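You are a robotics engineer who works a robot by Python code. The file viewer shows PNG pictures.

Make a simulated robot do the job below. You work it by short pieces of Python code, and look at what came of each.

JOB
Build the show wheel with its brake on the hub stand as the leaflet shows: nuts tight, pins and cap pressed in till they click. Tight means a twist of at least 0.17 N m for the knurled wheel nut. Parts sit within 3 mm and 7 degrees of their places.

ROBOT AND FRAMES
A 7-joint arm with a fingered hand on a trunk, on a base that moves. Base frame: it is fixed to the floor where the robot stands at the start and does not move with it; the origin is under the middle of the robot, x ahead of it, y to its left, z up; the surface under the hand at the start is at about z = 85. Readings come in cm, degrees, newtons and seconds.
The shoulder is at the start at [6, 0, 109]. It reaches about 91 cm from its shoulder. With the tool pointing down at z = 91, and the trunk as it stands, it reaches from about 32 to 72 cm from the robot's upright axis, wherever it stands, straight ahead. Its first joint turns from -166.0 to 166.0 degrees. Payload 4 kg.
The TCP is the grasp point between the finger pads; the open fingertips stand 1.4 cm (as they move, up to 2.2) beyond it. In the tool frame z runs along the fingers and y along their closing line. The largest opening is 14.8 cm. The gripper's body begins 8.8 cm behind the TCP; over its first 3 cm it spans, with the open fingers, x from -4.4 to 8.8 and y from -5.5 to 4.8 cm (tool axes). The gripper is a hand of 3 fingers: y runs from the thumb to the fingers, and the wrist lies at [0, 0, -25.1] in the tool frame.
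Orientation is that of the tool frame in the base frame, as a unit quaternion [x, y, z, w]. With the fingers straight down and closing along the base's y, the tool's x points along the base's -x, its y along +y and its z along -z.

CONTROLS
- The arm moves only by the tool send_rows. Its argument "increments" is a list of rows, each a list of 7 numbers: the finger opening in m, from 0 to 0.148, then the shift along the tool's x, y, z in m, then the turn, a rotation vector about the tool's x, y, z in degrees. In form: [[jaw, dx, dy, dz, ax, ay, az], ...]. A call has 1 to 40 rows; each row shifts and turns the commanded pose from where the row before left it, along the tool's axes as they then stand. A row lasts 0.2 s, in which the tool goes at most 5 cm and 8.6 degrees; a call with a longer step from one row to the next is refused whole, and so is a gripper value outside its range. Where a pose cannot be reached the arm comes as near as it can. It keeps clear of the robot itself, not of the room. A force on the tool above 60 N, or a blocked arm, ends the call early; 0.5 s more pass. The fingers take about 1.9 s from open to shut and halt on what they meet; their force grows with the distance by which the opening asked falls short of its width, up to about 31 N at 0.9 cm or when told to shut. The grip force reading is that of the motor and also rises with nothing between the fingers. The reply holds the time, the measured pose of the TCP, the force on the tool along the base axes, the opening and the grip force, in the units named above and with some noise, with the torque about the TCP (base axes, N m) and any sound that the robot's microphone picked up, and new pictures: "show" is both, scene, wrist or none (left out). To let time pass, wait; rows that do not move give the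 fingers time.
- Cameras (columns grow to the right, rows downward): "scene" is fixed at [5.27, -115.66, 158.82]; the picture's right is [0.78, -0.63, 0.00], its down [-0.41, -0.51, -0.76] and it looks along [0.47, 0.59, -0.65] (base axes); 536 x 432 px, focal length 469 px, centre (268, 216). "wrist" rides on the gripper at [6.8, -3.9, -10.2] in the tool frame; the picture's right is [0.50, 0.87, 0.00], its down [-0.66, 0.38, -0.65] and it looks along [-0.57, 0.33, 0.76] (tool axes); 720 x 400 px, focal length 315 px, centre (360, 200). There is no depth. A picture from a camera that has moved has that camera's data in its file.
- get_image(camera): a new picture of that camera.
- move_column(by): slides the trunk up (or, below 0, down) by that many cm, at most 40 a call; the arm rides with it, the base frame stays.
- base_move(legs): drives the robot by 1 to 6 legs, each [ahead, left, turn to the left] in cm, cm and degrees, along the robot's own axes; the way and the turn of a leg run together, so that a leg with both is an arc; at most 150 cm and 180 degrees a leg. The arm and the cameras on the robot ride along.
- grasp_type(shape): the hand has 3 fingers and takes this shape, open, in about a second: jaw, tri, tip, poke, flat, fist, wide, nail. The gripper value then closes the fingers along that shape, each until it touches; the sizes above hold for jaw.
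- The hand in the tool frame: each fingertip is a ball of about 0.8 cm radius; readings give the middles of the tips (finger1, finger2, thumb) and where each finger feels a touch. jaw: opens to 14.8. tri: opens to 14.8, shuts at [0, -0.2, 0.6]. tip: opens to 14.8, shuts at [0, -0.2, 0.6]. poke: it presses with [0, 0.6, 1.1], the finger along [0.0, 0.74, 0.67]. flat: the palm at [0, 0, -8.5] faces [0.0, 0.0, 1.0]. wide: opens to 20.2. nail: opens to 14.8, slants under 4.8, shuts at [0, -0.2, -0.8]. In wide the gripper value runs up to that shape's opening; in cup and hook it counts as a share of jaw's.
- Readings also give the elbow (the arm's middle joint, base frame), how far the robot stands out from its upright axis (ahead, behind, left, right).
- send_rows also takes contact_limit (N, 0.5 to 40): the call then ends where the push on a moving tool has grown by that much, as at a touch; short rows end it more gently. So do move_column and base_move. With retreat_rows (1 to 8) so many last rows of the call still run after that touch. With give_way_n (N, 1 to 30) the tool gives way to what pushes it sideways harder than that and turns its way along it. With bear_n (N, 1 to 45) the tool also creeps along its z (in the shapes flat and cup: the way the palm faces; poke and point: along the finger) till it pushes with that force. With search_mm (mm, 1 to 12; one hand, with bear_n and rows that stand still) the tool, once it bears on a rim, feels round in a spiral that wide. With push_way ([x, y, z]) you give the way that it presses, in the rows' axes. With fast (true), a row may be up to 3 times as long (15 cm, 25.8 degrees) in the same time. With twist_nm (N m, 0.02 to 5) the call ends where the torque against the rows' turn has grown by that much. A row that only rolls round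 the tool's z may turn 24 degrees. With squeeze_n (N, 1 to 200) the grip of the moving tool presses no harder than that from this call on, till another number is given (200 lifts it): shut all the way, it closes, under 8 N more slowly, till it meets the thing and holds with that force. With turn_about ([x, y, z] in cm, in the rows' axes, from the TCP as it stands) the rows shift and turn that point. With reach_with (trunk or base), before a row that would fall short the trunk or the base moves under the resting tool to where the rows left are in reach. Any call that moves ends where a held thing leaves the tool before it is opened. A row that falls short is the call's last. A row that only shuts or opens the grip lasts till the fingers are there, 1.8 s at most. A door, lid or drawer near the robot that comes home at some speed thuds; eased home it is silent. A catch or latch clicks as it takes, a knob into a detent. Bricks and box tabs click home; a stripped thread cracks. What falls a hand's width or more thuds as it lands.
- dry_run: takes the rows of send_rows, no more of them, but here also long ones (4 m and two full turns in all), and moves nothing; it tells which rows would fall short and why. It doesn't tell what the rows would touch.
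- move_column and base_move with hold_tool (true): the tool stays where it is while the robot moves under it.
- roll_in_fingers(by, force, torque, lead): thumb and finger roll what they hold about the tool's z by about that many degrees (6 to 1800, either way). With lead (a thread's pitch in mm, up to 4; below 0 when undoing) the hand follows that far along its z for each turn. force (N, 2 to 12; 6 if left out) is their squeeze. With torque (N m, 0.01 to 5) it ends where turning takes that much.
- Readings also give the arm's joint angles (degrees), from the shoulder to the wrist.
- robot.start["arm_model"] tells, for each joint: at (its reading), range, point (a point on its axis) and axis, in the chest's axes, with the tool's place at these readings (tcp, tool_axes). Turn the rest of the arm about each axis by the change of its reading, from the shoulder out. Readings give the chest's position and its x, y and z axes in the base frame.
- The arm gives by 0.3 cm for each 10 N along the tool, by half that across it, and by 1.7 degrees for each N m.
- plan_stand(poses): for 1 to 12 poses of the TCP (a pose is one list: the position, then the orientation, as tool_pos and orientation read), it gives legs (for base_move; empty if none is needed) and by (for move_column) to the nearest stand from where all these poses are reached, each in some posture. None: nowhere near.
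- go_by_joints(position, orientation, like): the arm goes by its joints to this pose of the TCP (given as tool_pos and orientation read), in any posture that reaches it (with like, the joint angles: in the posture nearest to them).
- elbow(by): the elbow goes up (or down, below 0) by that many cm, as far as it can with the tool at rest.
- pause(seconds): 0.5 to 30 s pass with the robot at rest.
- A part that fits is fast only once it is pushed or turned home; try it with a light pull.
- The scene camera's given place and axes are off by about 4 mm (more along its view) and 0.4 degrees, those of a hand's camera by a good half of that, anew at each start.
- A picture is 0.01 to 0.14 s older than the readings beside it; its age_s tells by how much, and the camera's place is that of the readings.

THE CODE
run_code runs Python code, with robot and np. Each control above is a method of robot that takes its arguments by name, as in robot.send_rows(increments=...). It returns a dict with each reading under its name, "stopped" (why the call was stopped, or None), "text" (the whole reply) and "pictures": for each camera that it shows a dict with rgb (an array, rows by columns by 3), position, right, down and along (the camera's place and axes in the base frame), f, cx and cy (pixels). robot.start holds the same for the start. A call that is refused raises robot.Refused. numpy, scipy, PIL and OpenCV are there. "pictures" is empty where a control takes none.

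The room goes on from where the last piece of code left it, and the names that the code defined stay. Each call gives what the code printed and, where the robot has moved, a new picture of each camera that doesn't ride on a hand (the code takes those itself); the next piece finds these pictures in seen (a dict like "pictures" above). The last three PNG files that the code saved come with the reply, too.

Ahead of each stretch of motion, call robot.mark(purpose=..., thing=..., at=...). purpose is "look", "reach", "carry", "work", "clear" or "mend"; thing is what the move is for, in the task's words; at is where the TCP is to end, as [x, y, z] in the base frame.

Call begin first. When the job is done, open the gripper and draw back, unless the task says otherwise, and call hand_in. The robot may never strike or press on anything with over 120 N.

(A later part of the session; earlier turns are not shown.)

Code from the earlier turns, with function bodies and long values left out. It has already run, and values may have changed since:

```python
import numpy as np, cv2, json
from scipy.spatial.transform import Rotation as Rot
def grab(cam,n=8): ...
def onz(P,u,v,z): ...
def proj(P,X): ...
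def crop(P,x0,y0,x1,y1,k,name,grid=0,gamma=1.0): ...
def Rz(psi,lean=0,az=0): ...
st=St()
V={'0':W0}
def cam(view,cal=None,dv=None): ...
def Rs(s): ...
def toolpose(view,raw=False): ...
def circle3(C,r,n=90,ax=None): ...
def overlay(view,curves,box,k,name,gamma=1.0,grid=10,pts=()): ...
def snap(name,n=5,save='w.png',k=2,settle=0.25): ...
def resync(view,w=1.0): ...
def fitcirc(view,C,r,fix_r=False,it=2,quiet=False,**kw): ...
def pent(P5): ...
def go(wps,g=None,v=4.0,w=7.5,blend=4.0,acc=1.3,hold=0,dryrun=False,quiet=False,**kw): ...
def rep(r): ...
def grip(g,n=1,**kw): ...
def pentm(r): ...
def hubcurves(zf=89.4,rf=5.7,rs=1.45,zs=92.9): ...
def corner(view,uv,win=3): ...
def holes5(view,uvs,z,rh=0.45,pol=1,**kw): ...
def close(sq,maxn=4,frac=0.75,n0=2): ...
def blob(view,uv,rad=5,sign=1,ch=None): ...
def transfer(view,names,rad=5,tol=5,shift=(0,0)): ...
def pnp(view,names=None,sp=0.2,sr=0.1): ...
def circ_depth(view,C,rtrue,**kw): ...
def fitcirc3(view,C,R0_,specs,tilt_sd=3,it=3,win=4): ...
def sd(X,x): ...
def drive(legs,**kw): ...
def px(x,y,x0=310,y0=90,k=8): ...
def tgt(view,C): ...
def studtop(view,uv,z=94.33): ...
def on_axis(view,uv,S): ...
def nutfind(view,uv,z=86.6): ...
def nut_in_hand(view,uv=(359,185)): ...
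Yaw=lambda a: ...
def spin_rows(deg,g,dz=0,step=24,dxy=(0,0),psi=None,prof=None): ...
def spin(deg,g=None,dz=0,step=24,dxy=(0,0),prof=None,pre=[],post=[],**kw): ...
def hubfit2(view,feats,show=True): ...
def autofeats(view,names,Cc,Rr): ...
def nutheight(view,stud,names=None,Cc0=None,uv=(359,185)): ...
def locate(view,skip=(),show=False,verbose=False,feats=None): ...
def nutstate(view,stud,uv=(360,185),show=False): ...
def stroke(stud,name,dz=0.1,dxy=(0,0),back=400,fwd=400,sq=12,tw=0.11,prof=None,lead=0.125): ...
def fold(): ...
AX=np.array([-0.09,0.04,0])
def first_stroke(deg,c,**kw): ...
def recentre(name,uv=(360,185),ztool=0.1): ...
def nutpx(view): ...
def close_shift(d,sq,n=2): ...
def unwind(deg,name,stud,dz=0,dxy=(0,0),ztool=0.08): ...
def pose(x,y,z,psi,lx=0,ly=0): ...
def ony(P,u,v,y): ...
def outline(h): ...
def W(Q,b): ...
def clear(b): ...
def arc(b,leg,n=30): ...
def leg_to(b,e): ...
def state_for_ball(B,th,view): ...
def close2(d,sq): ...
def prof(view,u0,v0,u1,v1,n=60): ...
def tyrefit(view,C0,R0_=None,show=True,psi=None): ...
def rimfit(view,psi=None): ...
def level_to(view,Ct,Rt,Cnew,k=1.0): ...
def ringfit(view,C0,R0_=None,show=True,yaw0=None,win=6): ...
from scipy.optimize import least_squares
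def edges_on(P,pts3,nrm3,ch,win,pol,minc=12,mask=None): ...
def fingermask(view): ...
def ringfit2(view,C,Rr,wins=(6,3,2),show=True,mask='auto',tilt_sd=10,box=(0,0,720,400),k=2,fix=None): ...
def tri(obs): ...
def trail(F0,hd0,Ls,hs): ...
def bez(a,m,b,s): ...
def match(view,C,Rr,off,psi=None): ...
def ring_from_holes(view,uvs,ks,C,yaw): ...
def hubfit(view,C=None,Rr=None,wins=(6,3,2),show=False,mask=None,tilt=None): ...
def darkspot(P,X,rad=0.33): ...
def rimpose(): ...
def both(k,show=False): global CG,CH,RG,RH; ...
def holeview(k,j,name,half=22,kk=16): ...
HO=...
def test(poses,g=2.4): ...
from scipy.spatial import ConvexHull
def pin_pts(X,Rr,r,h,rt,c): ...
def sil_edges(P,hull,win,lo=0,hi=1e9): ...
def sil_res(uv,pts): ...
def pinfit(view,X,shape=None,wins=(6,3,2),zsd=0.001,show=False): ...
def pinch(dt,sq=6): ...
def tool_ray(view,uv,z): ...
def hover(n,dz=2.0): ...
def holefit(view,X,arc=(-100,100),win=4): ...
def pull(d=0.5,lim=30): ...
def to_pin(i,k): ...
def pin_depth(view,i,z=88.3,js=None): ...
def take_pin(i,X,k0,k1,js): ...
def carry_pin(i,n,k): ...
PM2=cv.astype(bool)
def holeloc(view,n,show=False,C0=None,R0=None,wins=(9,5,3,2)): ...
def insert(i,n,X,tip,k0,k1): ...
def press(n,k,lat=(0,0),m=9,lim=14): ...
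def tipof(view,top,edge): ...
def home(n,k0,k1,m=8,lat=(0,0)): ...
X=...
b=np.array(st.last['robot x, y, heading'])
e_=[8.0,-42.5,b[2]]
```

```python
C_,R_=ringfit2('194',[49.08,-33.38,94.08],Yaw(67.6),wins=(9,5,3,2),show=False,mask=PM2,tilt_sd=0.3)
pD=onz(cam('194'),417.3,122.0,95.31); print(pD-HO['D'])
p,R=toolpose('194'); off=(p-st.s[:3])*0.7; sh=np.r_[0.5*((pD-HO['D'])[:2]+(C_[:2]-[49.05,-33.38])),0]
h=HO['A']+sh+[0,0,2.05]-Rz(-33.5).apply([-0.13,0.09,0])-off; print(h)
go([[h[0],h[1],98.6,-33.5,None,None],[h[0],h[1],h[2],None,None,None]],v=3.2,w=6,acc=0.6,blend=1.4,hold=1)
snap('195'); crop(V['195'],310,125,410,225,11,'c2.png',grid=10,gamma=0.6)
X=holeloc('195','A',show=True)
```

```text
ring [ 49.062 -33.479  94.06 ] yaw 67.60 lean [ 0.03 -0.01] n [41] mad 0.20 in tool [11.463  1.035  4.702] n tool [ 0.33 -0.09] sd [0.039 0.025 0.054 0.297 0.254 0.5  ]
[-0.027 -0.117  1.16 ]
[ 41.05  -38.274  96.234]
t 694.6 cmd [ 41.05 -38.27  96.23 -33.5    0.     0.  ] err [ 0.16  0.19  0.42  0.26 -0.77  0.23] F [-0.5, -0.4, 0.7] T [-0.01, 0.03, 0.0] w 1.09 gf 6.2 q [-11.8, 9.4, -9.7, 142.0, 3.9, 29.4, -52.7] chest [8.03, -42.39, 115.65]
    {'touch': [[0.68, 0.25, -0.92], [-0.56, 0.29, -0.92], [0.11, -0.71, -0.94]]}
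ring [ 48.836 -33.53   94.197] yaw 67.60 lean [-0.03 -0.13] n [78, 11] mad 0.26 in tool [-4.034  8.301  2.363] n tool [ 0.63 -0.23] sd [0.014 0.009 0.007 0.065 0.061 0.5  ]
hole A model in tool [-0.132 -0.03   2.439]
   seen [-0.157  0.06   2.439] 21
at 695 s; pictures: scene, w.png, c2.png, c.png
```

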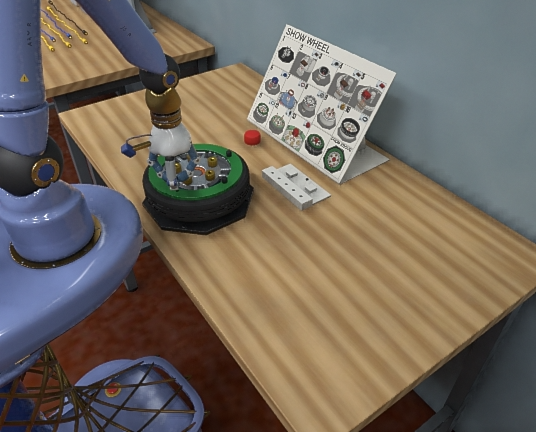

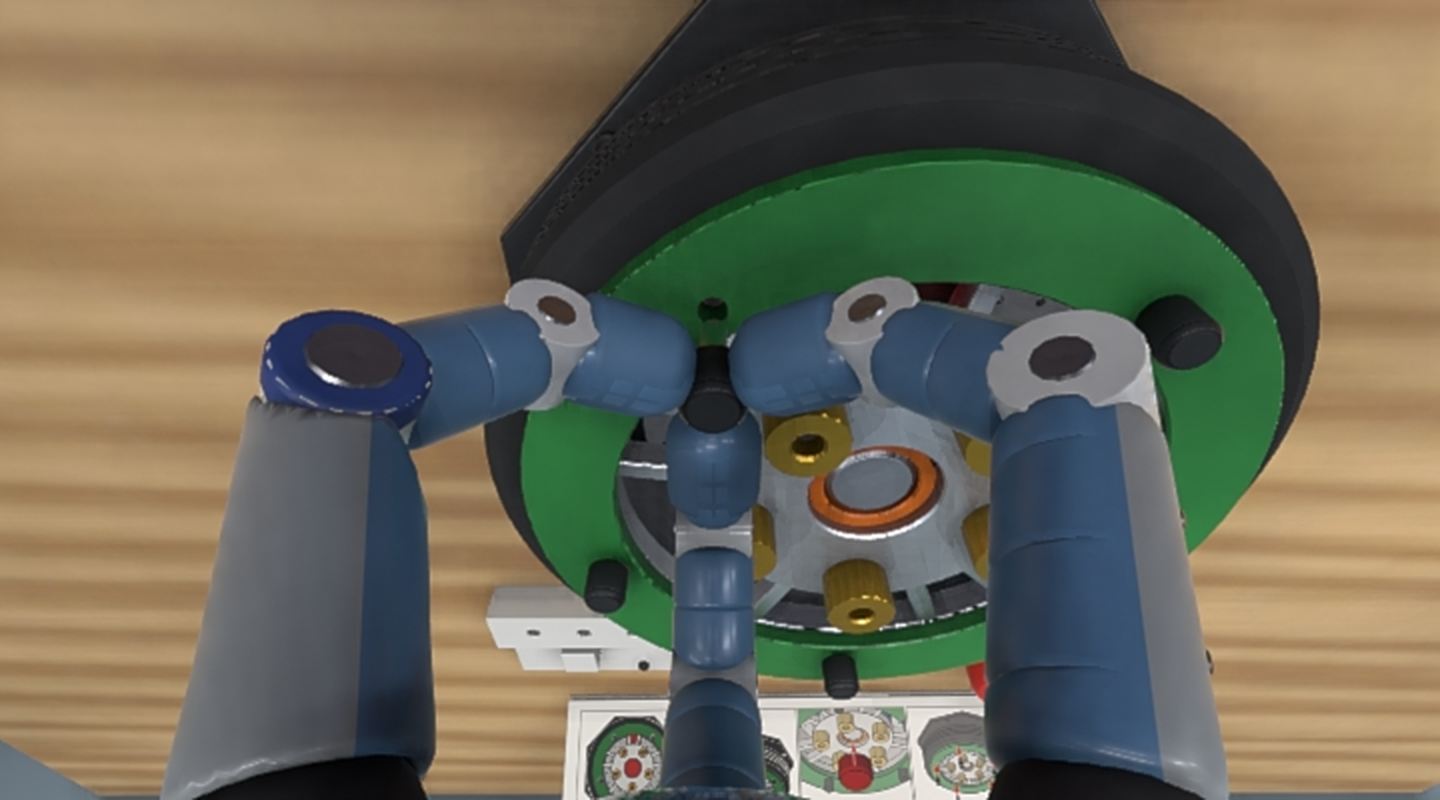

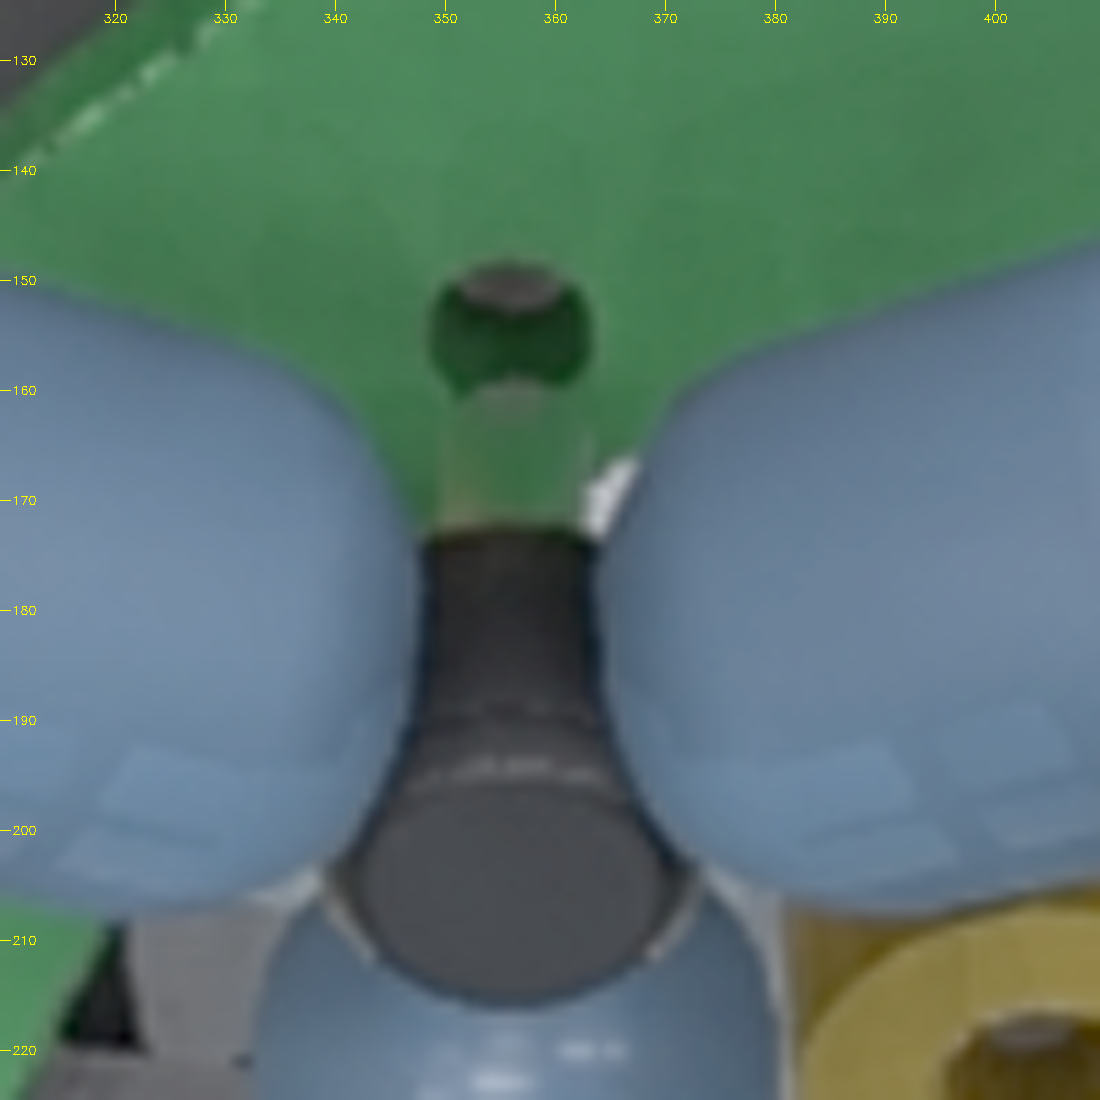

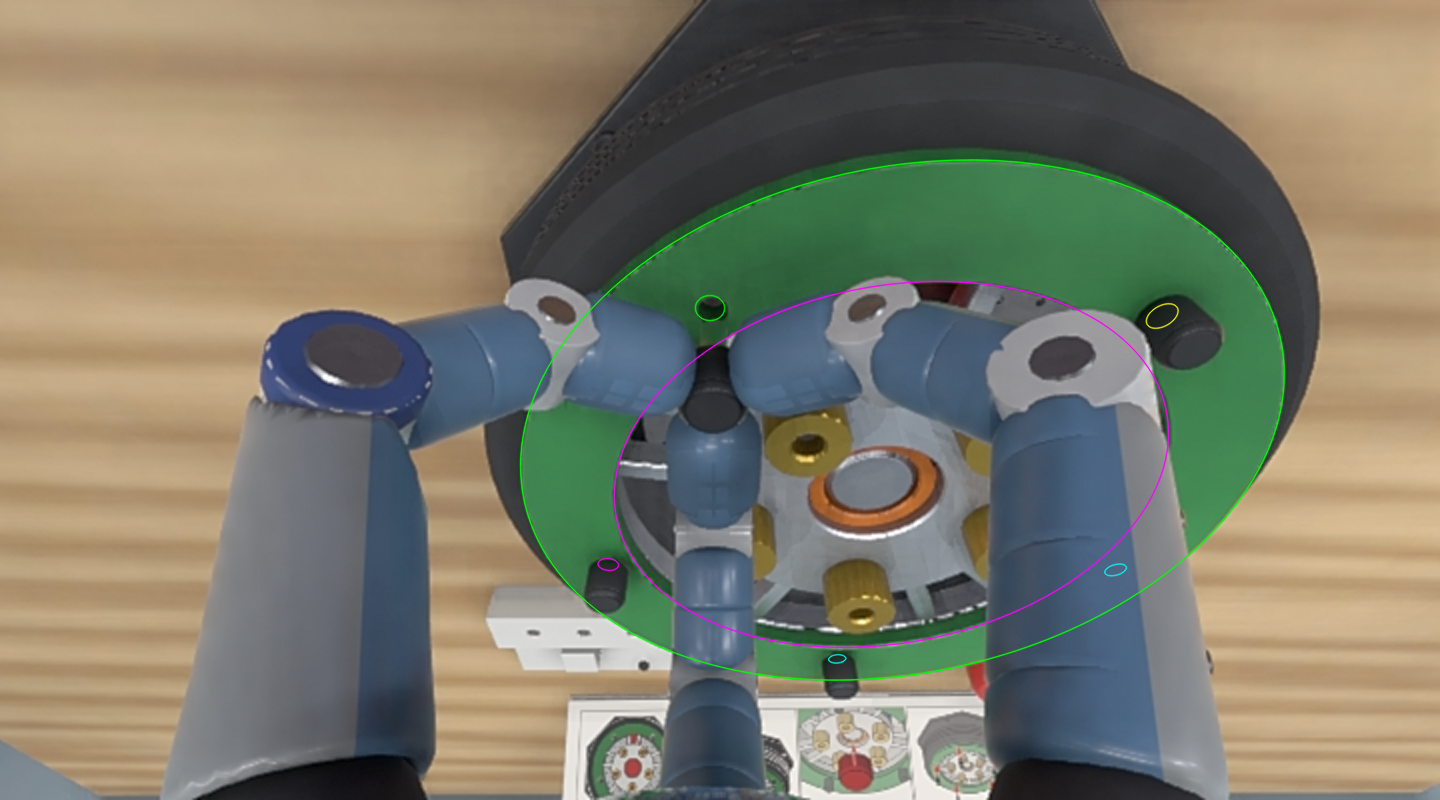

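```python
tip=tipof('195',(356.0,204.8),(356.5,159.2))
X=insert(4,'A',X,tip,'195','196')
```

```text
top [-0.1    0.041 -1.136] tip [-0.136  0.062  1.634]
dt [-0.021 -0.002  0.805]
t 696.7 cmd [ 41.05 -38.27  96.23 -33.5    0.     0.  ] err [ 0.02  0.15 -0.48  0.26 -0.66  0.2 ] F [0.4, 0.0, -1.1] T [0.02, -0.01, 0.02] w 1.17 gf 6.2 q [-11.4, 11.0, -9.4, 142.4, 4.6, 27.4, -53.5] chest [8.03, -42.4, 115.65]
   STOP stopped in row 8: the force on the tool changed by as much as was asked; the commanded pose now lies on the row's line, as far along as the tool got
    {'touch': [[0.67, 0.33, -0.92], [-0.47, 0.28, -0.83], [0.03, -0.72, -0.91]]}
ring [ 48.908 -33.485  94.216] yaw 67.60 lean [-0.17 -0.02] n [81, 9] mad 0.37 in tool [-3.983  8.373  1.508] n tool [ 0.68 -0.22] sd [0.013 0.008 0.006 0.055 0.057 0.5  ]
hole A model in tool [-0.088  0.039  1.586]
   seen [-0.091  0.129  1.585] 12
at 697 s; pictures: scene, w.png, c2.png
```

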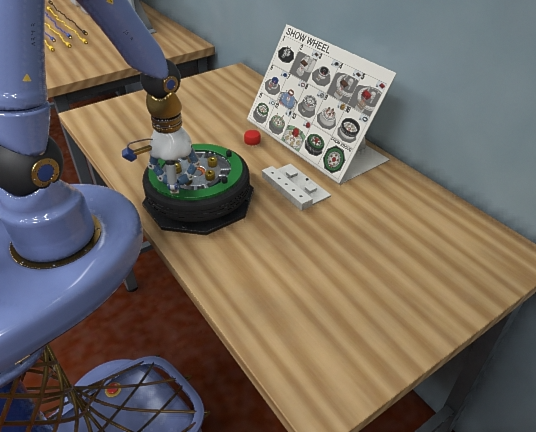

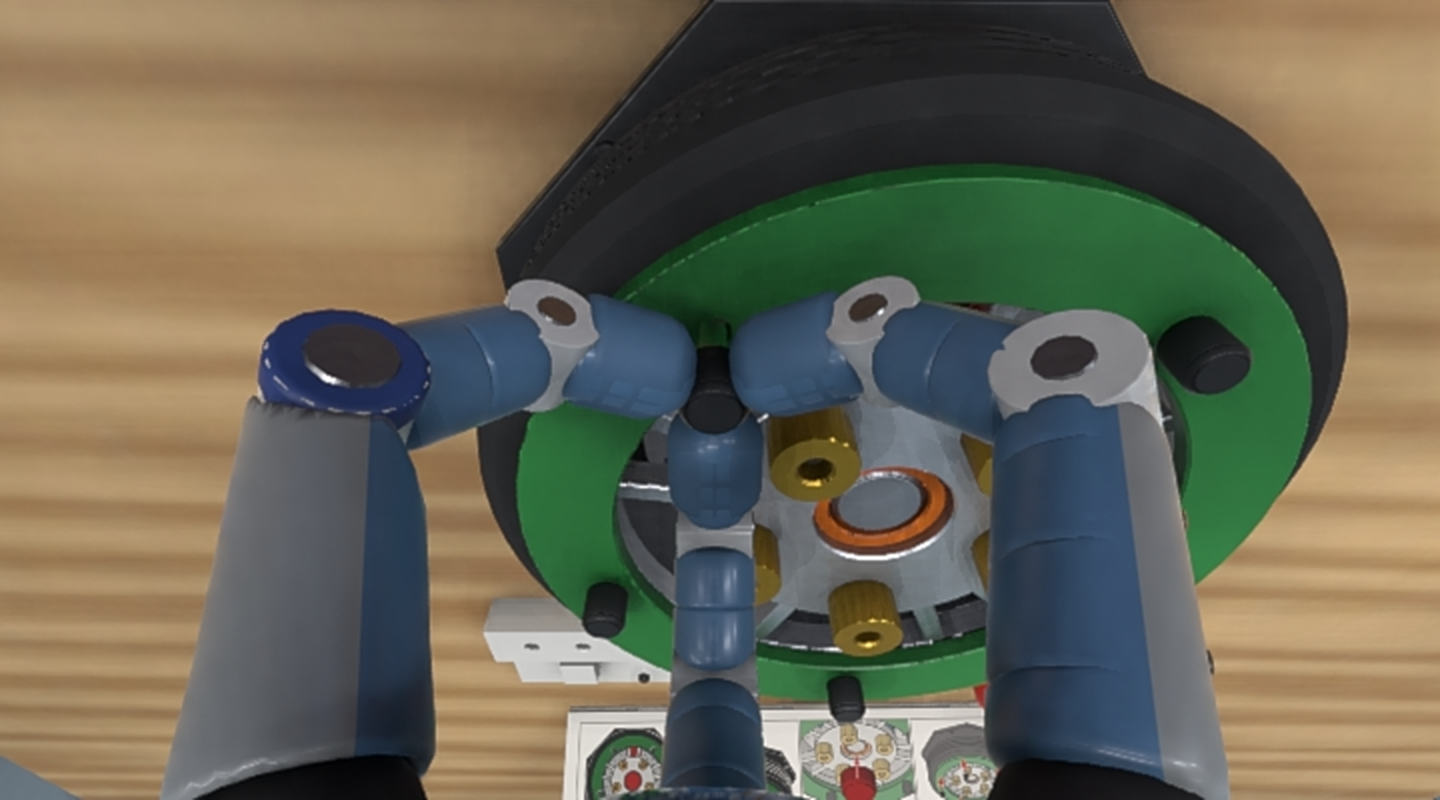

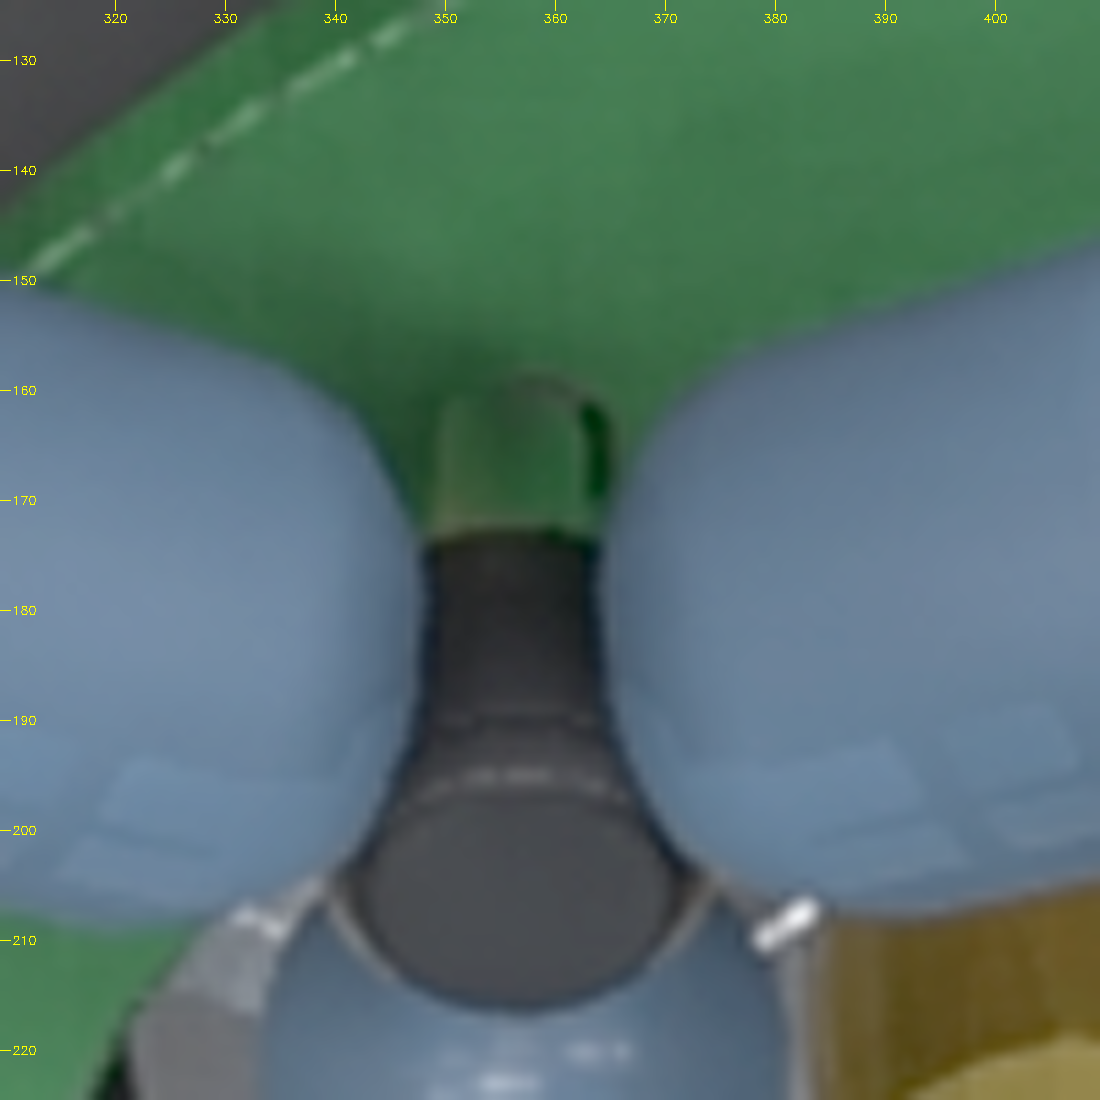

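```python
rows=[[0,0.0003,0.0005,-0.0003,0,0,0],[0,0.00025,0.0004,0,0,0,0],[0,0,0,0,0,0,0]]+[[0,0,0,0.001,0,0,0]]*3+[[0,0,0,0.002,0,0,0]]*4
r=robot.send_rows(increments=rows,contact_limit=4); st.last=r; rep(r)
snap('197'); crop(V['197'],310,125,410,225,11,'c2.png',grid=10,gamma=0.6); st.s[:3]=toolpose('197')[0]
X=holeloc('197','A')
```

```text
t 699.0 cmd [ 40.99 -38.3   95.78 -33.5    0.     0.  ] err [ 0.3   0.18 -0.95  0.26 -0.66  0.2 ] F [1.6, -0.3, 2.3] T [-0.05, 0.03, 0.0] w 1.08 gf 5.9 q [-11.1, 12.8, -8.9, 142.5, 5.3, 25.5, -54.0] chest [8.03, -42.4, 115.65]
    {'touch': [[0.7, 0.41, -0.85], [-0.66, 0.15, -0.78], [0.07, -0.79, -0.88]]}
ring [ 49.043 -33.428  94.08 ] yaw 67.60 lean [-0.14  0.02] n [81, 12] mad 0.37 in tool [-3.943  8.226  0.622] n tool [ 0.64 -0.26] sd [0.012 0.007 0.005 0.042 0.053 0.5  ]
hole A model in tool [-0.037 -0.103  0.703]
   not seen
at 699 s; pictures: scene, w.png, c2.png
```

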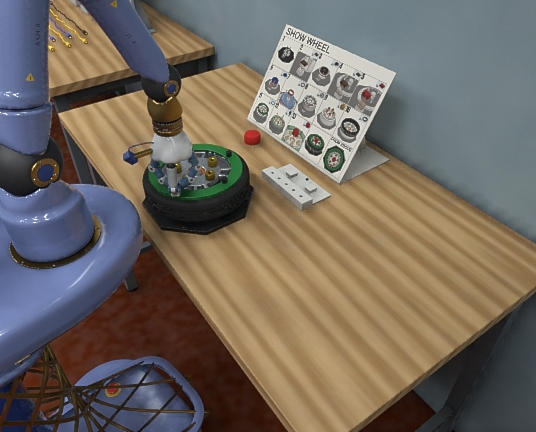

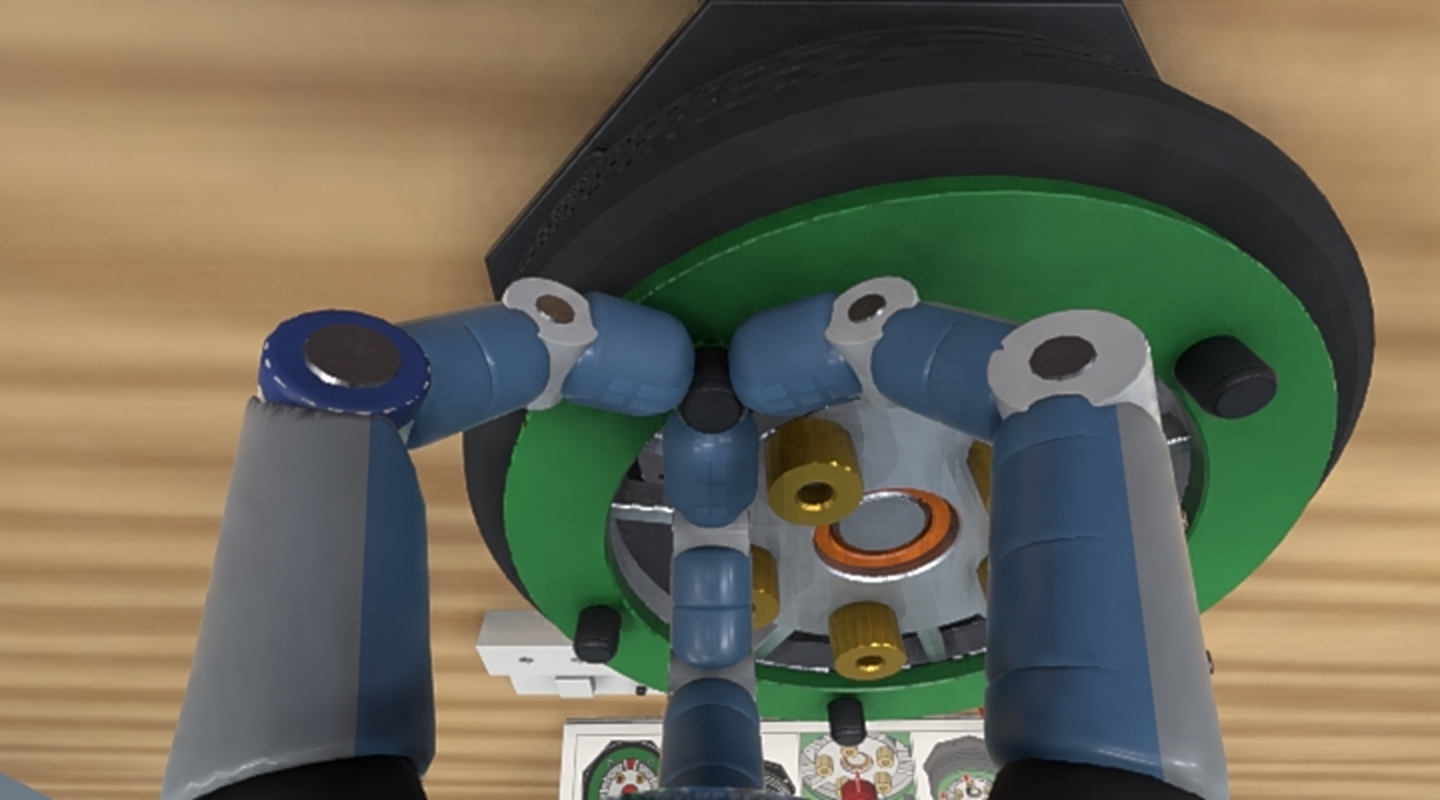

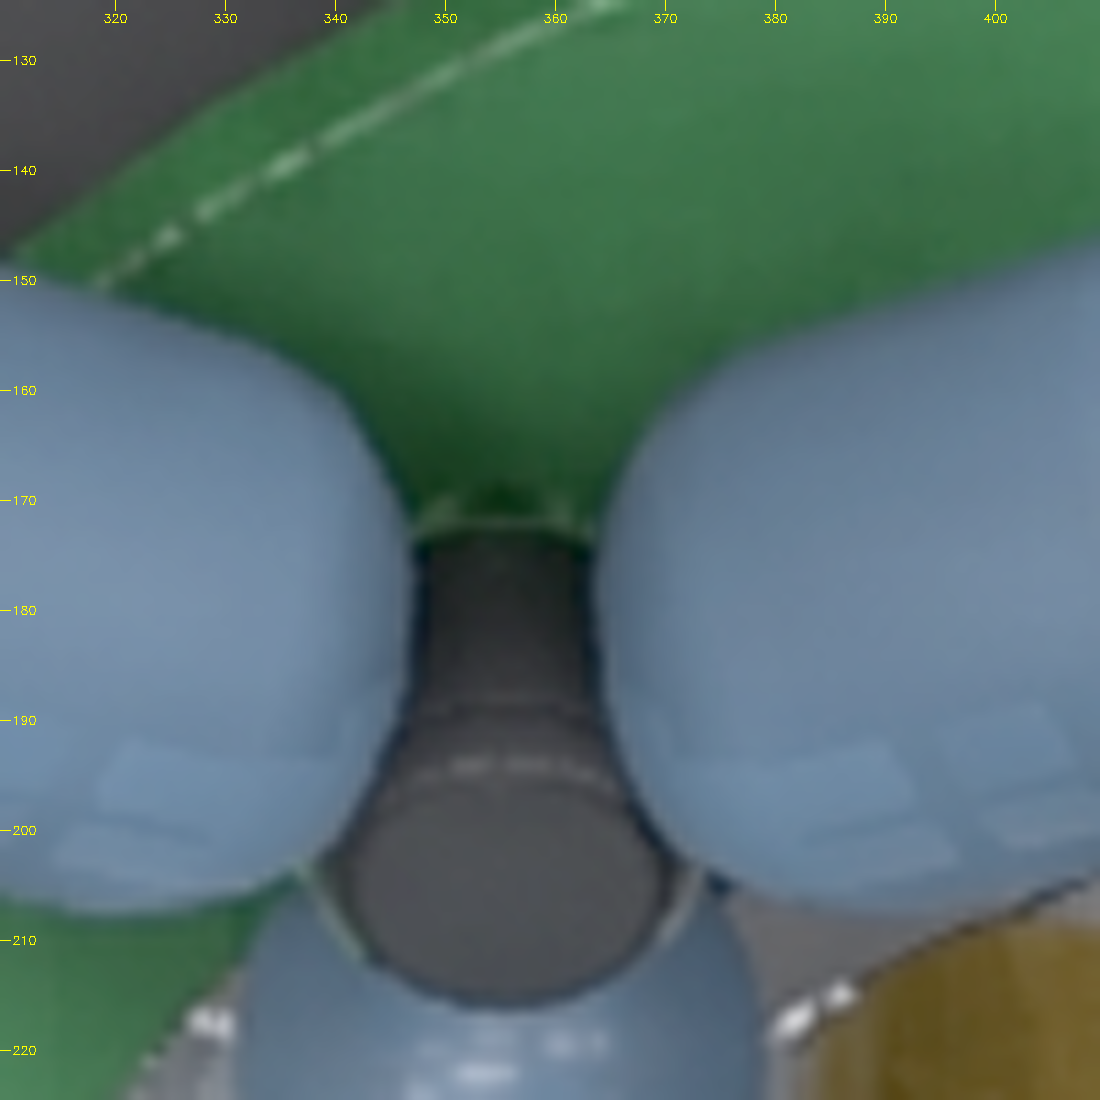

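```python
ok=home('A','198','199',m=9,lat=(0.03,-0.04))
```

```text
t 701.4 cmd [ 41.24 -38.14  94.77 -33.5    0.     0.  ] err [-0.09  0.23 -0.93  0.26 -0.63  0.31] F [0.4, -0.2, 10.2] T [0.05, 0.06, 0.04] w 1.08 gf 11.2 q [-10.6, 14.5, -8.3, 143.0, 6.1, 23.4, -54.7] chest [7.99, -42.4, 115.66]
    {'touch': [[0.58, 0.32, -0.25], [-0.78, 0.24, -0.89], [-0.04, -1.0, -0.61]], 'heard': 'snap'}
ring [ 48.946 -33.494  94.033] yaw 67.60 lean [-0.11  0.03] n [80, 15] mad 0.30 in tool [-4.118  8.271 -0.293] n tool [ 0.64 -0.12] sd [0.012 0.007 0.005 0.038 0.047 0.5  ]
hole A model in tool [-0.204 -0.055 -0.232]
   seen [-0.325 -0.077 -0.233] 4
t 702.5 cmd [ 40.97 -38.16  94.55 -33.5    0.     0.  ] err [ 0.09  0.17 -0.31  0.26 -0.63  0.31] F [0.5, 1.82, -6.86] T [0.03, 0.02, -0.01] w 0.78 gf 11.2 q [-10.6, 13.8, -8.4, 142.9, 5.8, 24.2, -54.5] chest [8.06, -42.39, 115.65]
    {'touch': [[0.49, 0.19, -0.23], [-0.57, 0.33, -0.61], [0.06, -0.73, -0.62]]}
ring [ 49.039 -33.48   94.24 ] yaw 67.60 lean [0.04 0.01] n [82, 13] mad 0.33 in tool [-4.062  8.281 -0.029] n tool [ 0.65 -0.12] sd [0.012 0.007 0.005 0.04  0.048 0.5  ]
hole A model in tool [-0.174 -0.057  0.032]
   seen [ 0.006 -0.319  0.035] 3
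holds True
at 703 s; pictures: scene, c2.png, w.png
```

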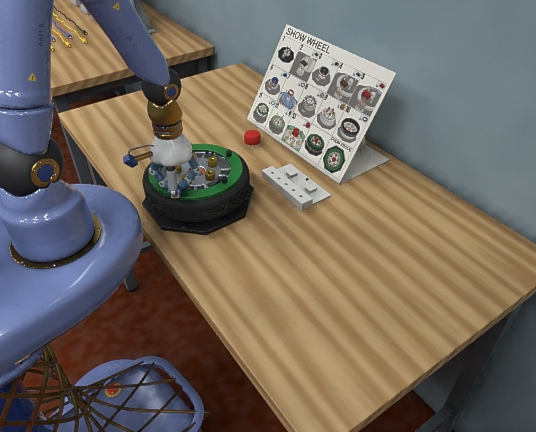

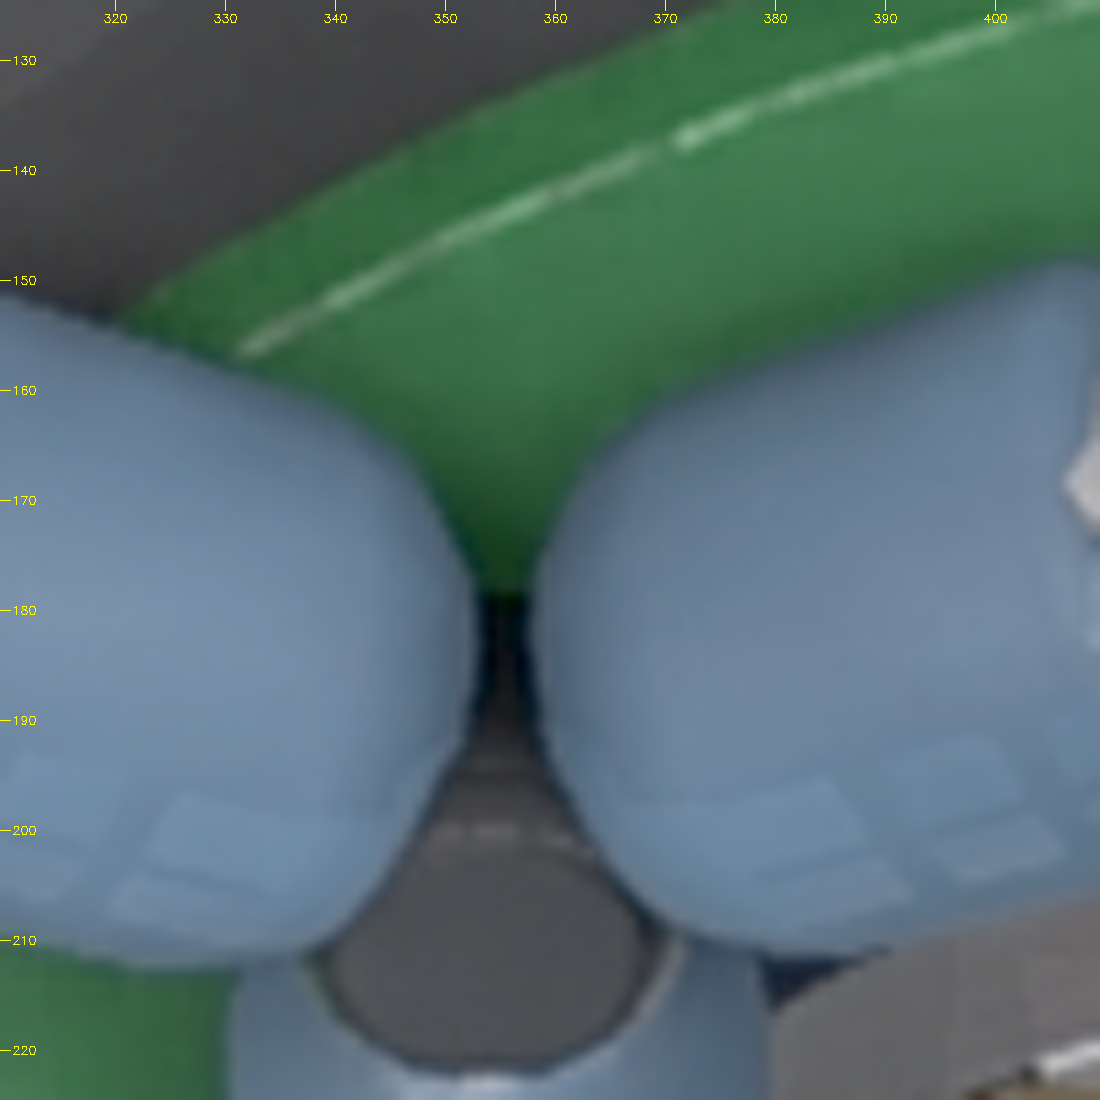

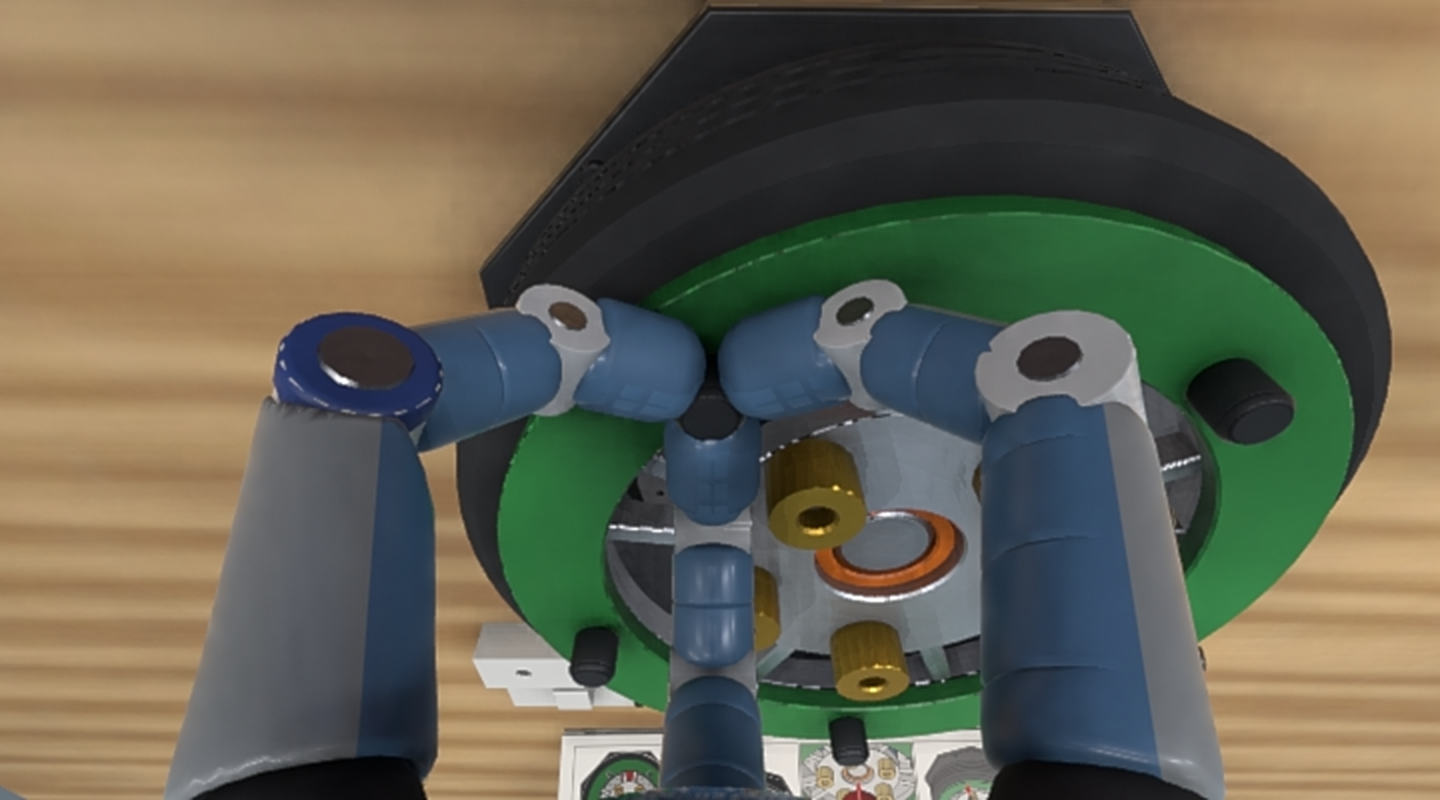

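```python
from PIL import Image
def cr(k,X,half,kk,name):
    c=proj(cam(k),np.array(X,float)); x0,y0=int(max(0,c[0]-half)),int(max(0,c[1]-half)); crop(V[k],x0,y0,min(720,x0+2*half),min(400,y0+2*half),kk,name,grid=10,gamma=0.8)
cr('194',[75.2,-20.3,86.8],40,9,'a.png')
crop(V['186'],240,300,460,400,6,'b.png',grid=0,gamma=0.9)
crop(V['180'],190,265,500,400,4.5 and 4,'c.png',grid=0,gamma=0.9)
```

```text
at 703 s; pictures: a.png, b.png, c.png
```

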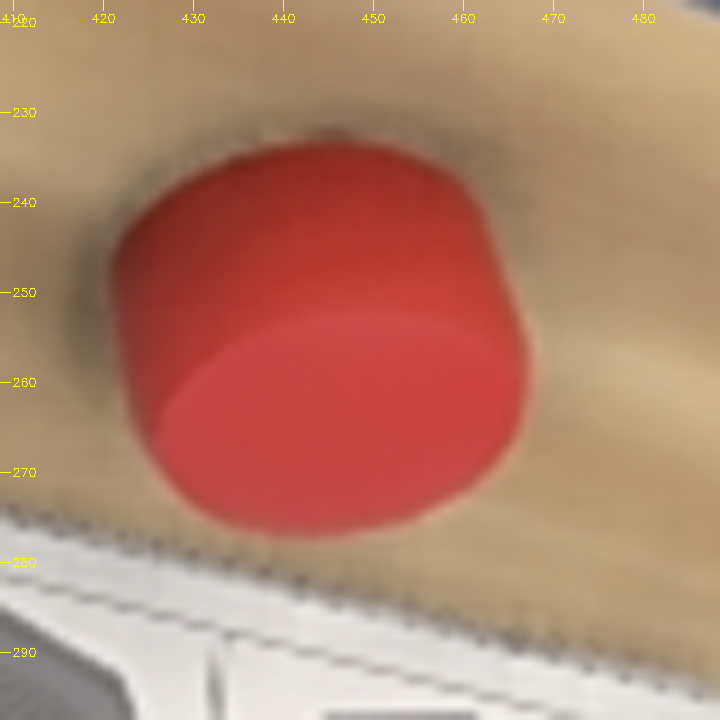

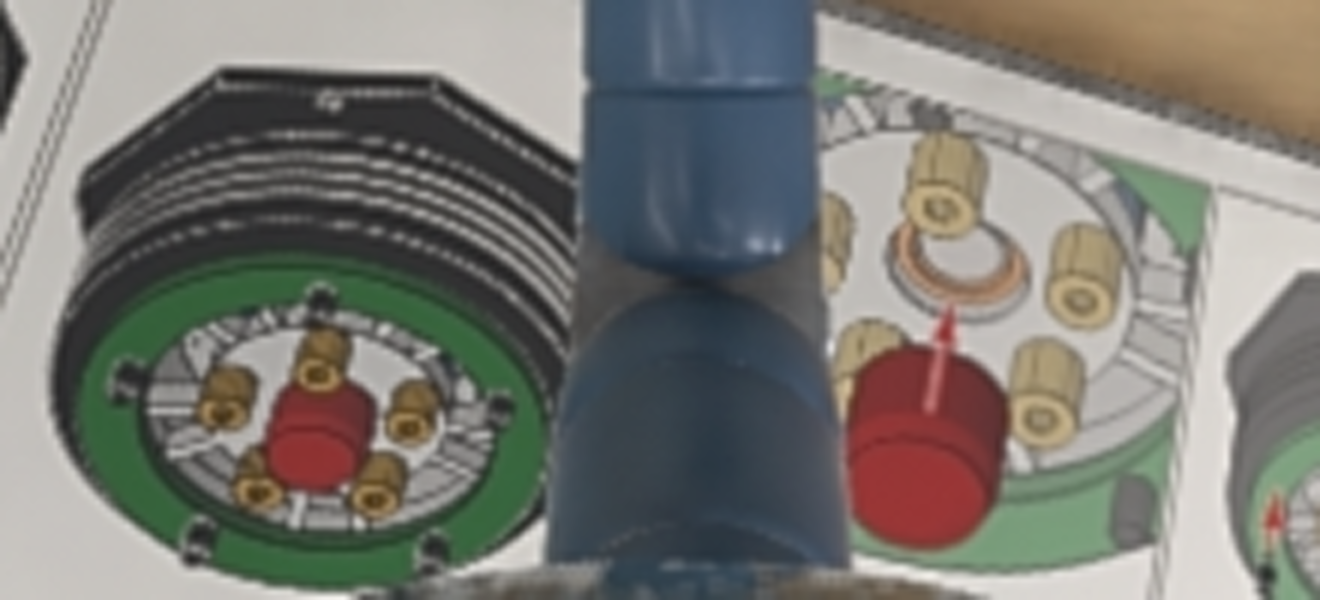

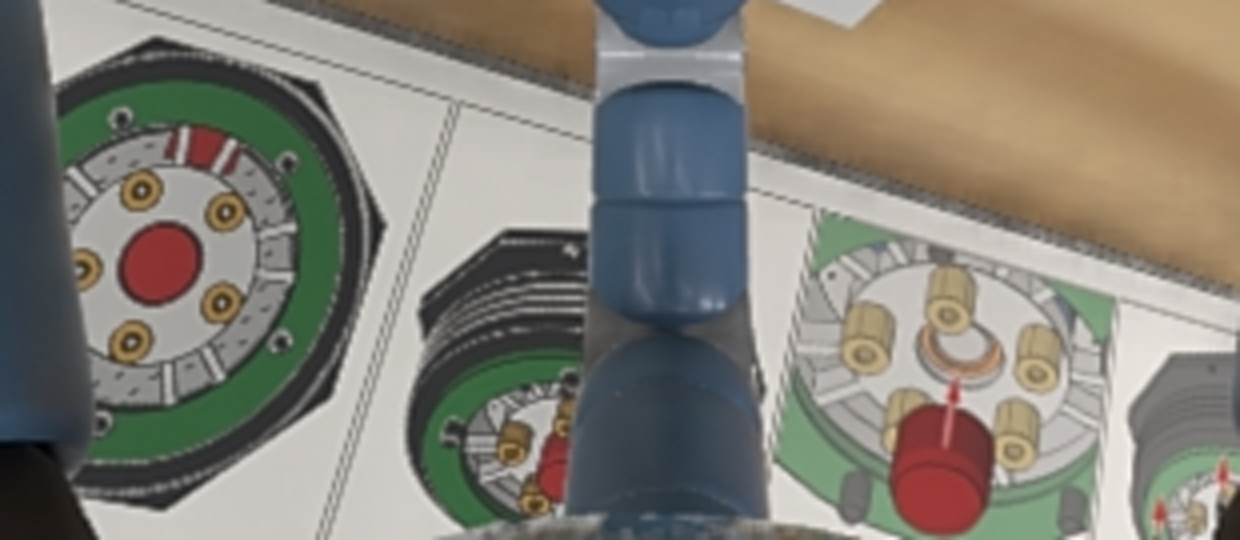

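```python
RCH=np.array([-1.0,1.6,0.0])  # rises from red to anything else
def sil_edges2(P,hull,win,ch,minc=6):
    Q=dict(P); Q['f32']=np.repeat((P['f32']@ch)[...,None],3,2); pts=sil_edges(Q,hull,win); return pts
def cap_pts(X,r,h,rt,c,Rr=None): return pin_pts(X,Rr or Rot.identity(),r,h,rt,c)
views=['194','182','183','184','168','170','188','189','157','158']
x=np.array([75.2,-20.3,88.2,2.35,2.6,2.1,0.5]); offs=np.zeros((len(views),3))
for win in (6,3,2):
    obs=[]
    for k,o in zip(views,offs):
        P=cam(k); uv=proj(P,cap_pts(x[:3]+o,*x[3:])); obs.append(sil_edges2(P,uv[ConvexHull(uv).vertices],win,RCH))
    def res(y):
        O=y[7:].reshape(-1,3); return np.r_[np.concatenate([sil_res(proj(cam(k),cap_pts(y[:3]+o,*y[3:7])),pts)/0.3 for k,o,pts in zip(views,O,obs)]),(O/0.03).ravel()]
    s=least_squares(res,np.r_[x,offs.ravel()],loss='soft_l1'); x=s.x[:7]; offs=s.x[7:].reshape(-1,3); print(np.round(x,3),np.median(np.abs(s.fun)))
CAP=x.copy()
for k,nm in (('194','a.png'),('183','b.png')):
    o=offs[views.index(k)]; c=proj(cam(k),x[:3]-[0,0,1.3]).astype(int); overlay(k,list(cap_pts(x[:3]+o,*x[3:]).reshape(3,-1,3))+[circle3(np.r_[x[:2],85.1]+o,2.1)],(c[0]-36,c[1]-36,c[0]+36,c[1]+36),10,nm,grid=0,gamma=0.8)
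s_=grab('scene',8); crop(s_,235,120,271,156,20,'c.png',grid=0,gamma=0.8)
```

```text
[ 75.412 -20.634  87.849   2.385   2.493   2.169   0.608] 0.30794699238422635
[ 75.438 -20.624  87.833   2.387   2.497   2.175   0.613] 0.30516753426828325
[ 75.441 -20.623  87.832   2.387   2.497   2.176   0.61 ] 0.3081021322837311
at 703 s; pictures: a.png, b.png, c.png
```

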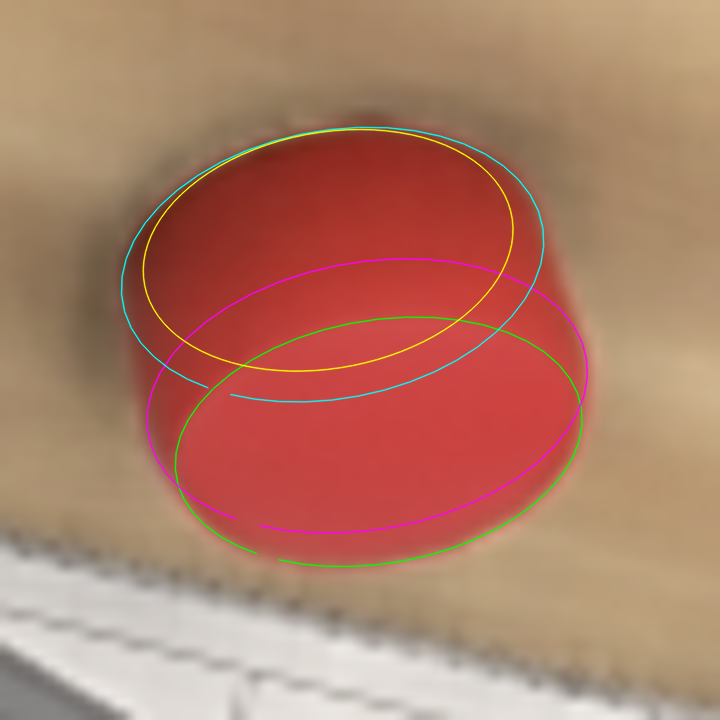

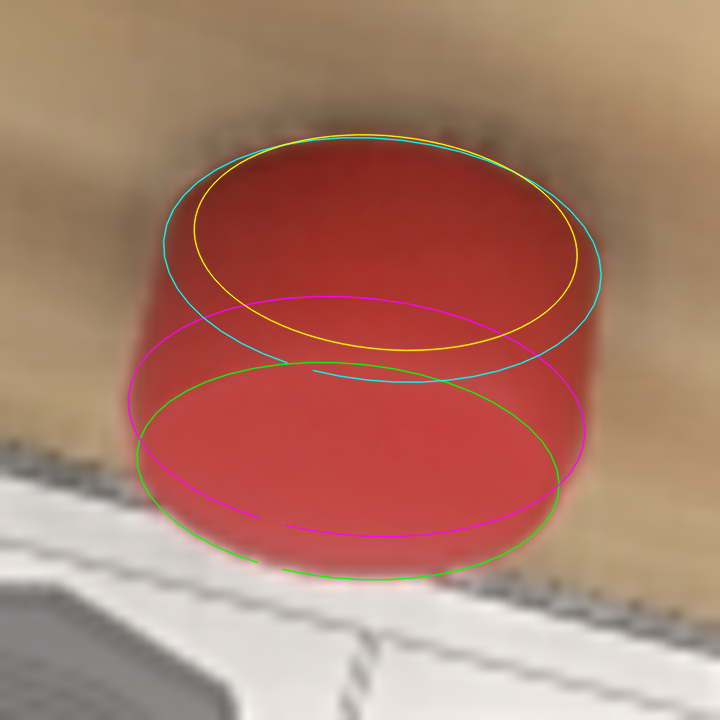

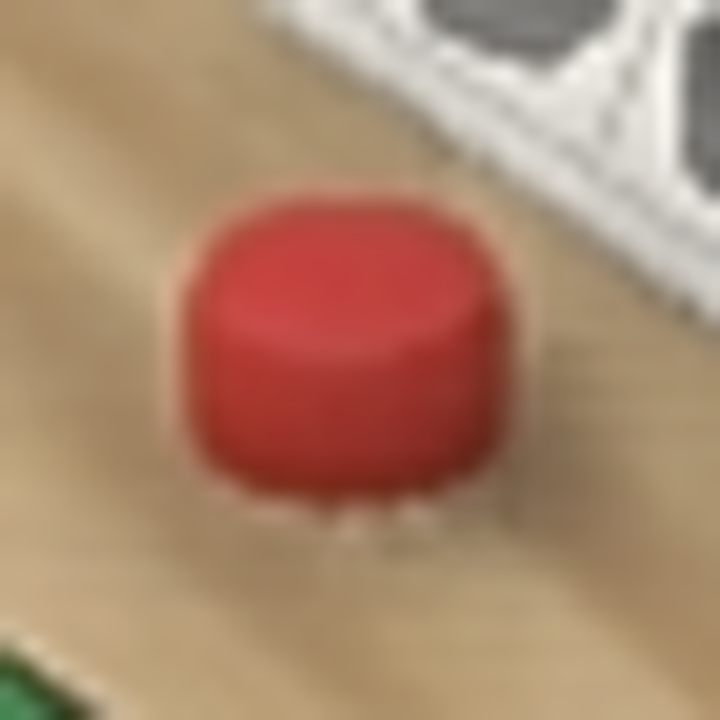

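```python
PSC=2.45; T=CAP[:2]-Rz(PSC).apply(AX)[:2]
robot.mark(purpose='clear',thing='pin 5',at=[46.0,-35.5,98.5])
grip(2.2,n=1)
go([[None,None,97.2,None,0,0],[46,-35.5,98.6,-27,0,0]],v=2.5,w=5,acc=0.8,blend=1.0)
robot.mark(purpose='reach',thing='red cap',at=[float(T[0]),float(T[1]),89.8])
r=robot.grasp_type(shape='tip'); st.last=r; st.g=14.8; rep(r)
go([[68,-24,98.0,PSC,0,0],[T[0],T[1],94,PSC,0,0],[T[0],T[1],89.8,PSC,0,0]],g=6.2,v=3.8,w=6,acc=0.9,blend=[4,2],hold=1)
print(st.last['fingertips'])
snap('200')
```

```text
t 704.9 cmd [ 41.09 -38.16  94.28 -33.24  -0.63   0.31] err [-0.01  0.07  0.42  0.   -0.03 -0.11] F [-0.05, 0.08, -0.06] T [0.0, 0.0, -0.03] w 2.15 gf 0.1 q [-10.9, 13.1, -8.6, 142.8, 5.4, 24.8, -54.0] chest [8.0, -42.4, 115.65]
   tips [[1.54, 0.9, -0.96], [-1.64, 0.96, -0.82], [-0.01, -1.9, -0.8]] r [1.78 1.9  1.9 ]
t 707.0 cmd [ 46.  -35.5  98.6 -27.    0.    0. ] err [-0.07  0.08  0.14 -0.07  0.28 -0.3 ] F [-0.4, -0.2, -0.6] T [0.01, -0.01, 0.0] w 2.16 gf 0.0 q [-13.7, 12.3, -7.4, 131.9, 1.8, 35.9, -52.8] chest [8.04, -42.39, 115.65]
t 707.9 cmd [ 46.  -35.5  98.6 -27.    0.    0. ] err [-0.08  0.08  0.12 -0.07  0.28 -0.3 ] F [0.0, -0.6, 0.2] T [-0.03, -0.02, -0.03] w 14.65 gf 0.1 q [-13.7, 12.3, -7.4, 131.9, 1.8, 35.8, -52.8] chest [8.03, -42.4, 115.65]
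t 711.1 cmd [ 75.35 -20.67  89.8    2.45   0.     0.  ] err [-0.05 -0.02  0.09 -0.5   0.24 -0.45] F [0.0, 0.3, 0.4] T [0.0, -0.03, 0.01] w 6.23 gf 0.0 q [-13.4, 72.7, 2.2, 36.3, -2.7, 70.9, -71.9] chest [8.04, -42.39, 115.65]
[[3.31, 1.82, 0.64], [-3.23, 1.87, 0.61], [0.01, -3.88, 0.46]]
at 711 s; pictures: scene, w.png
```

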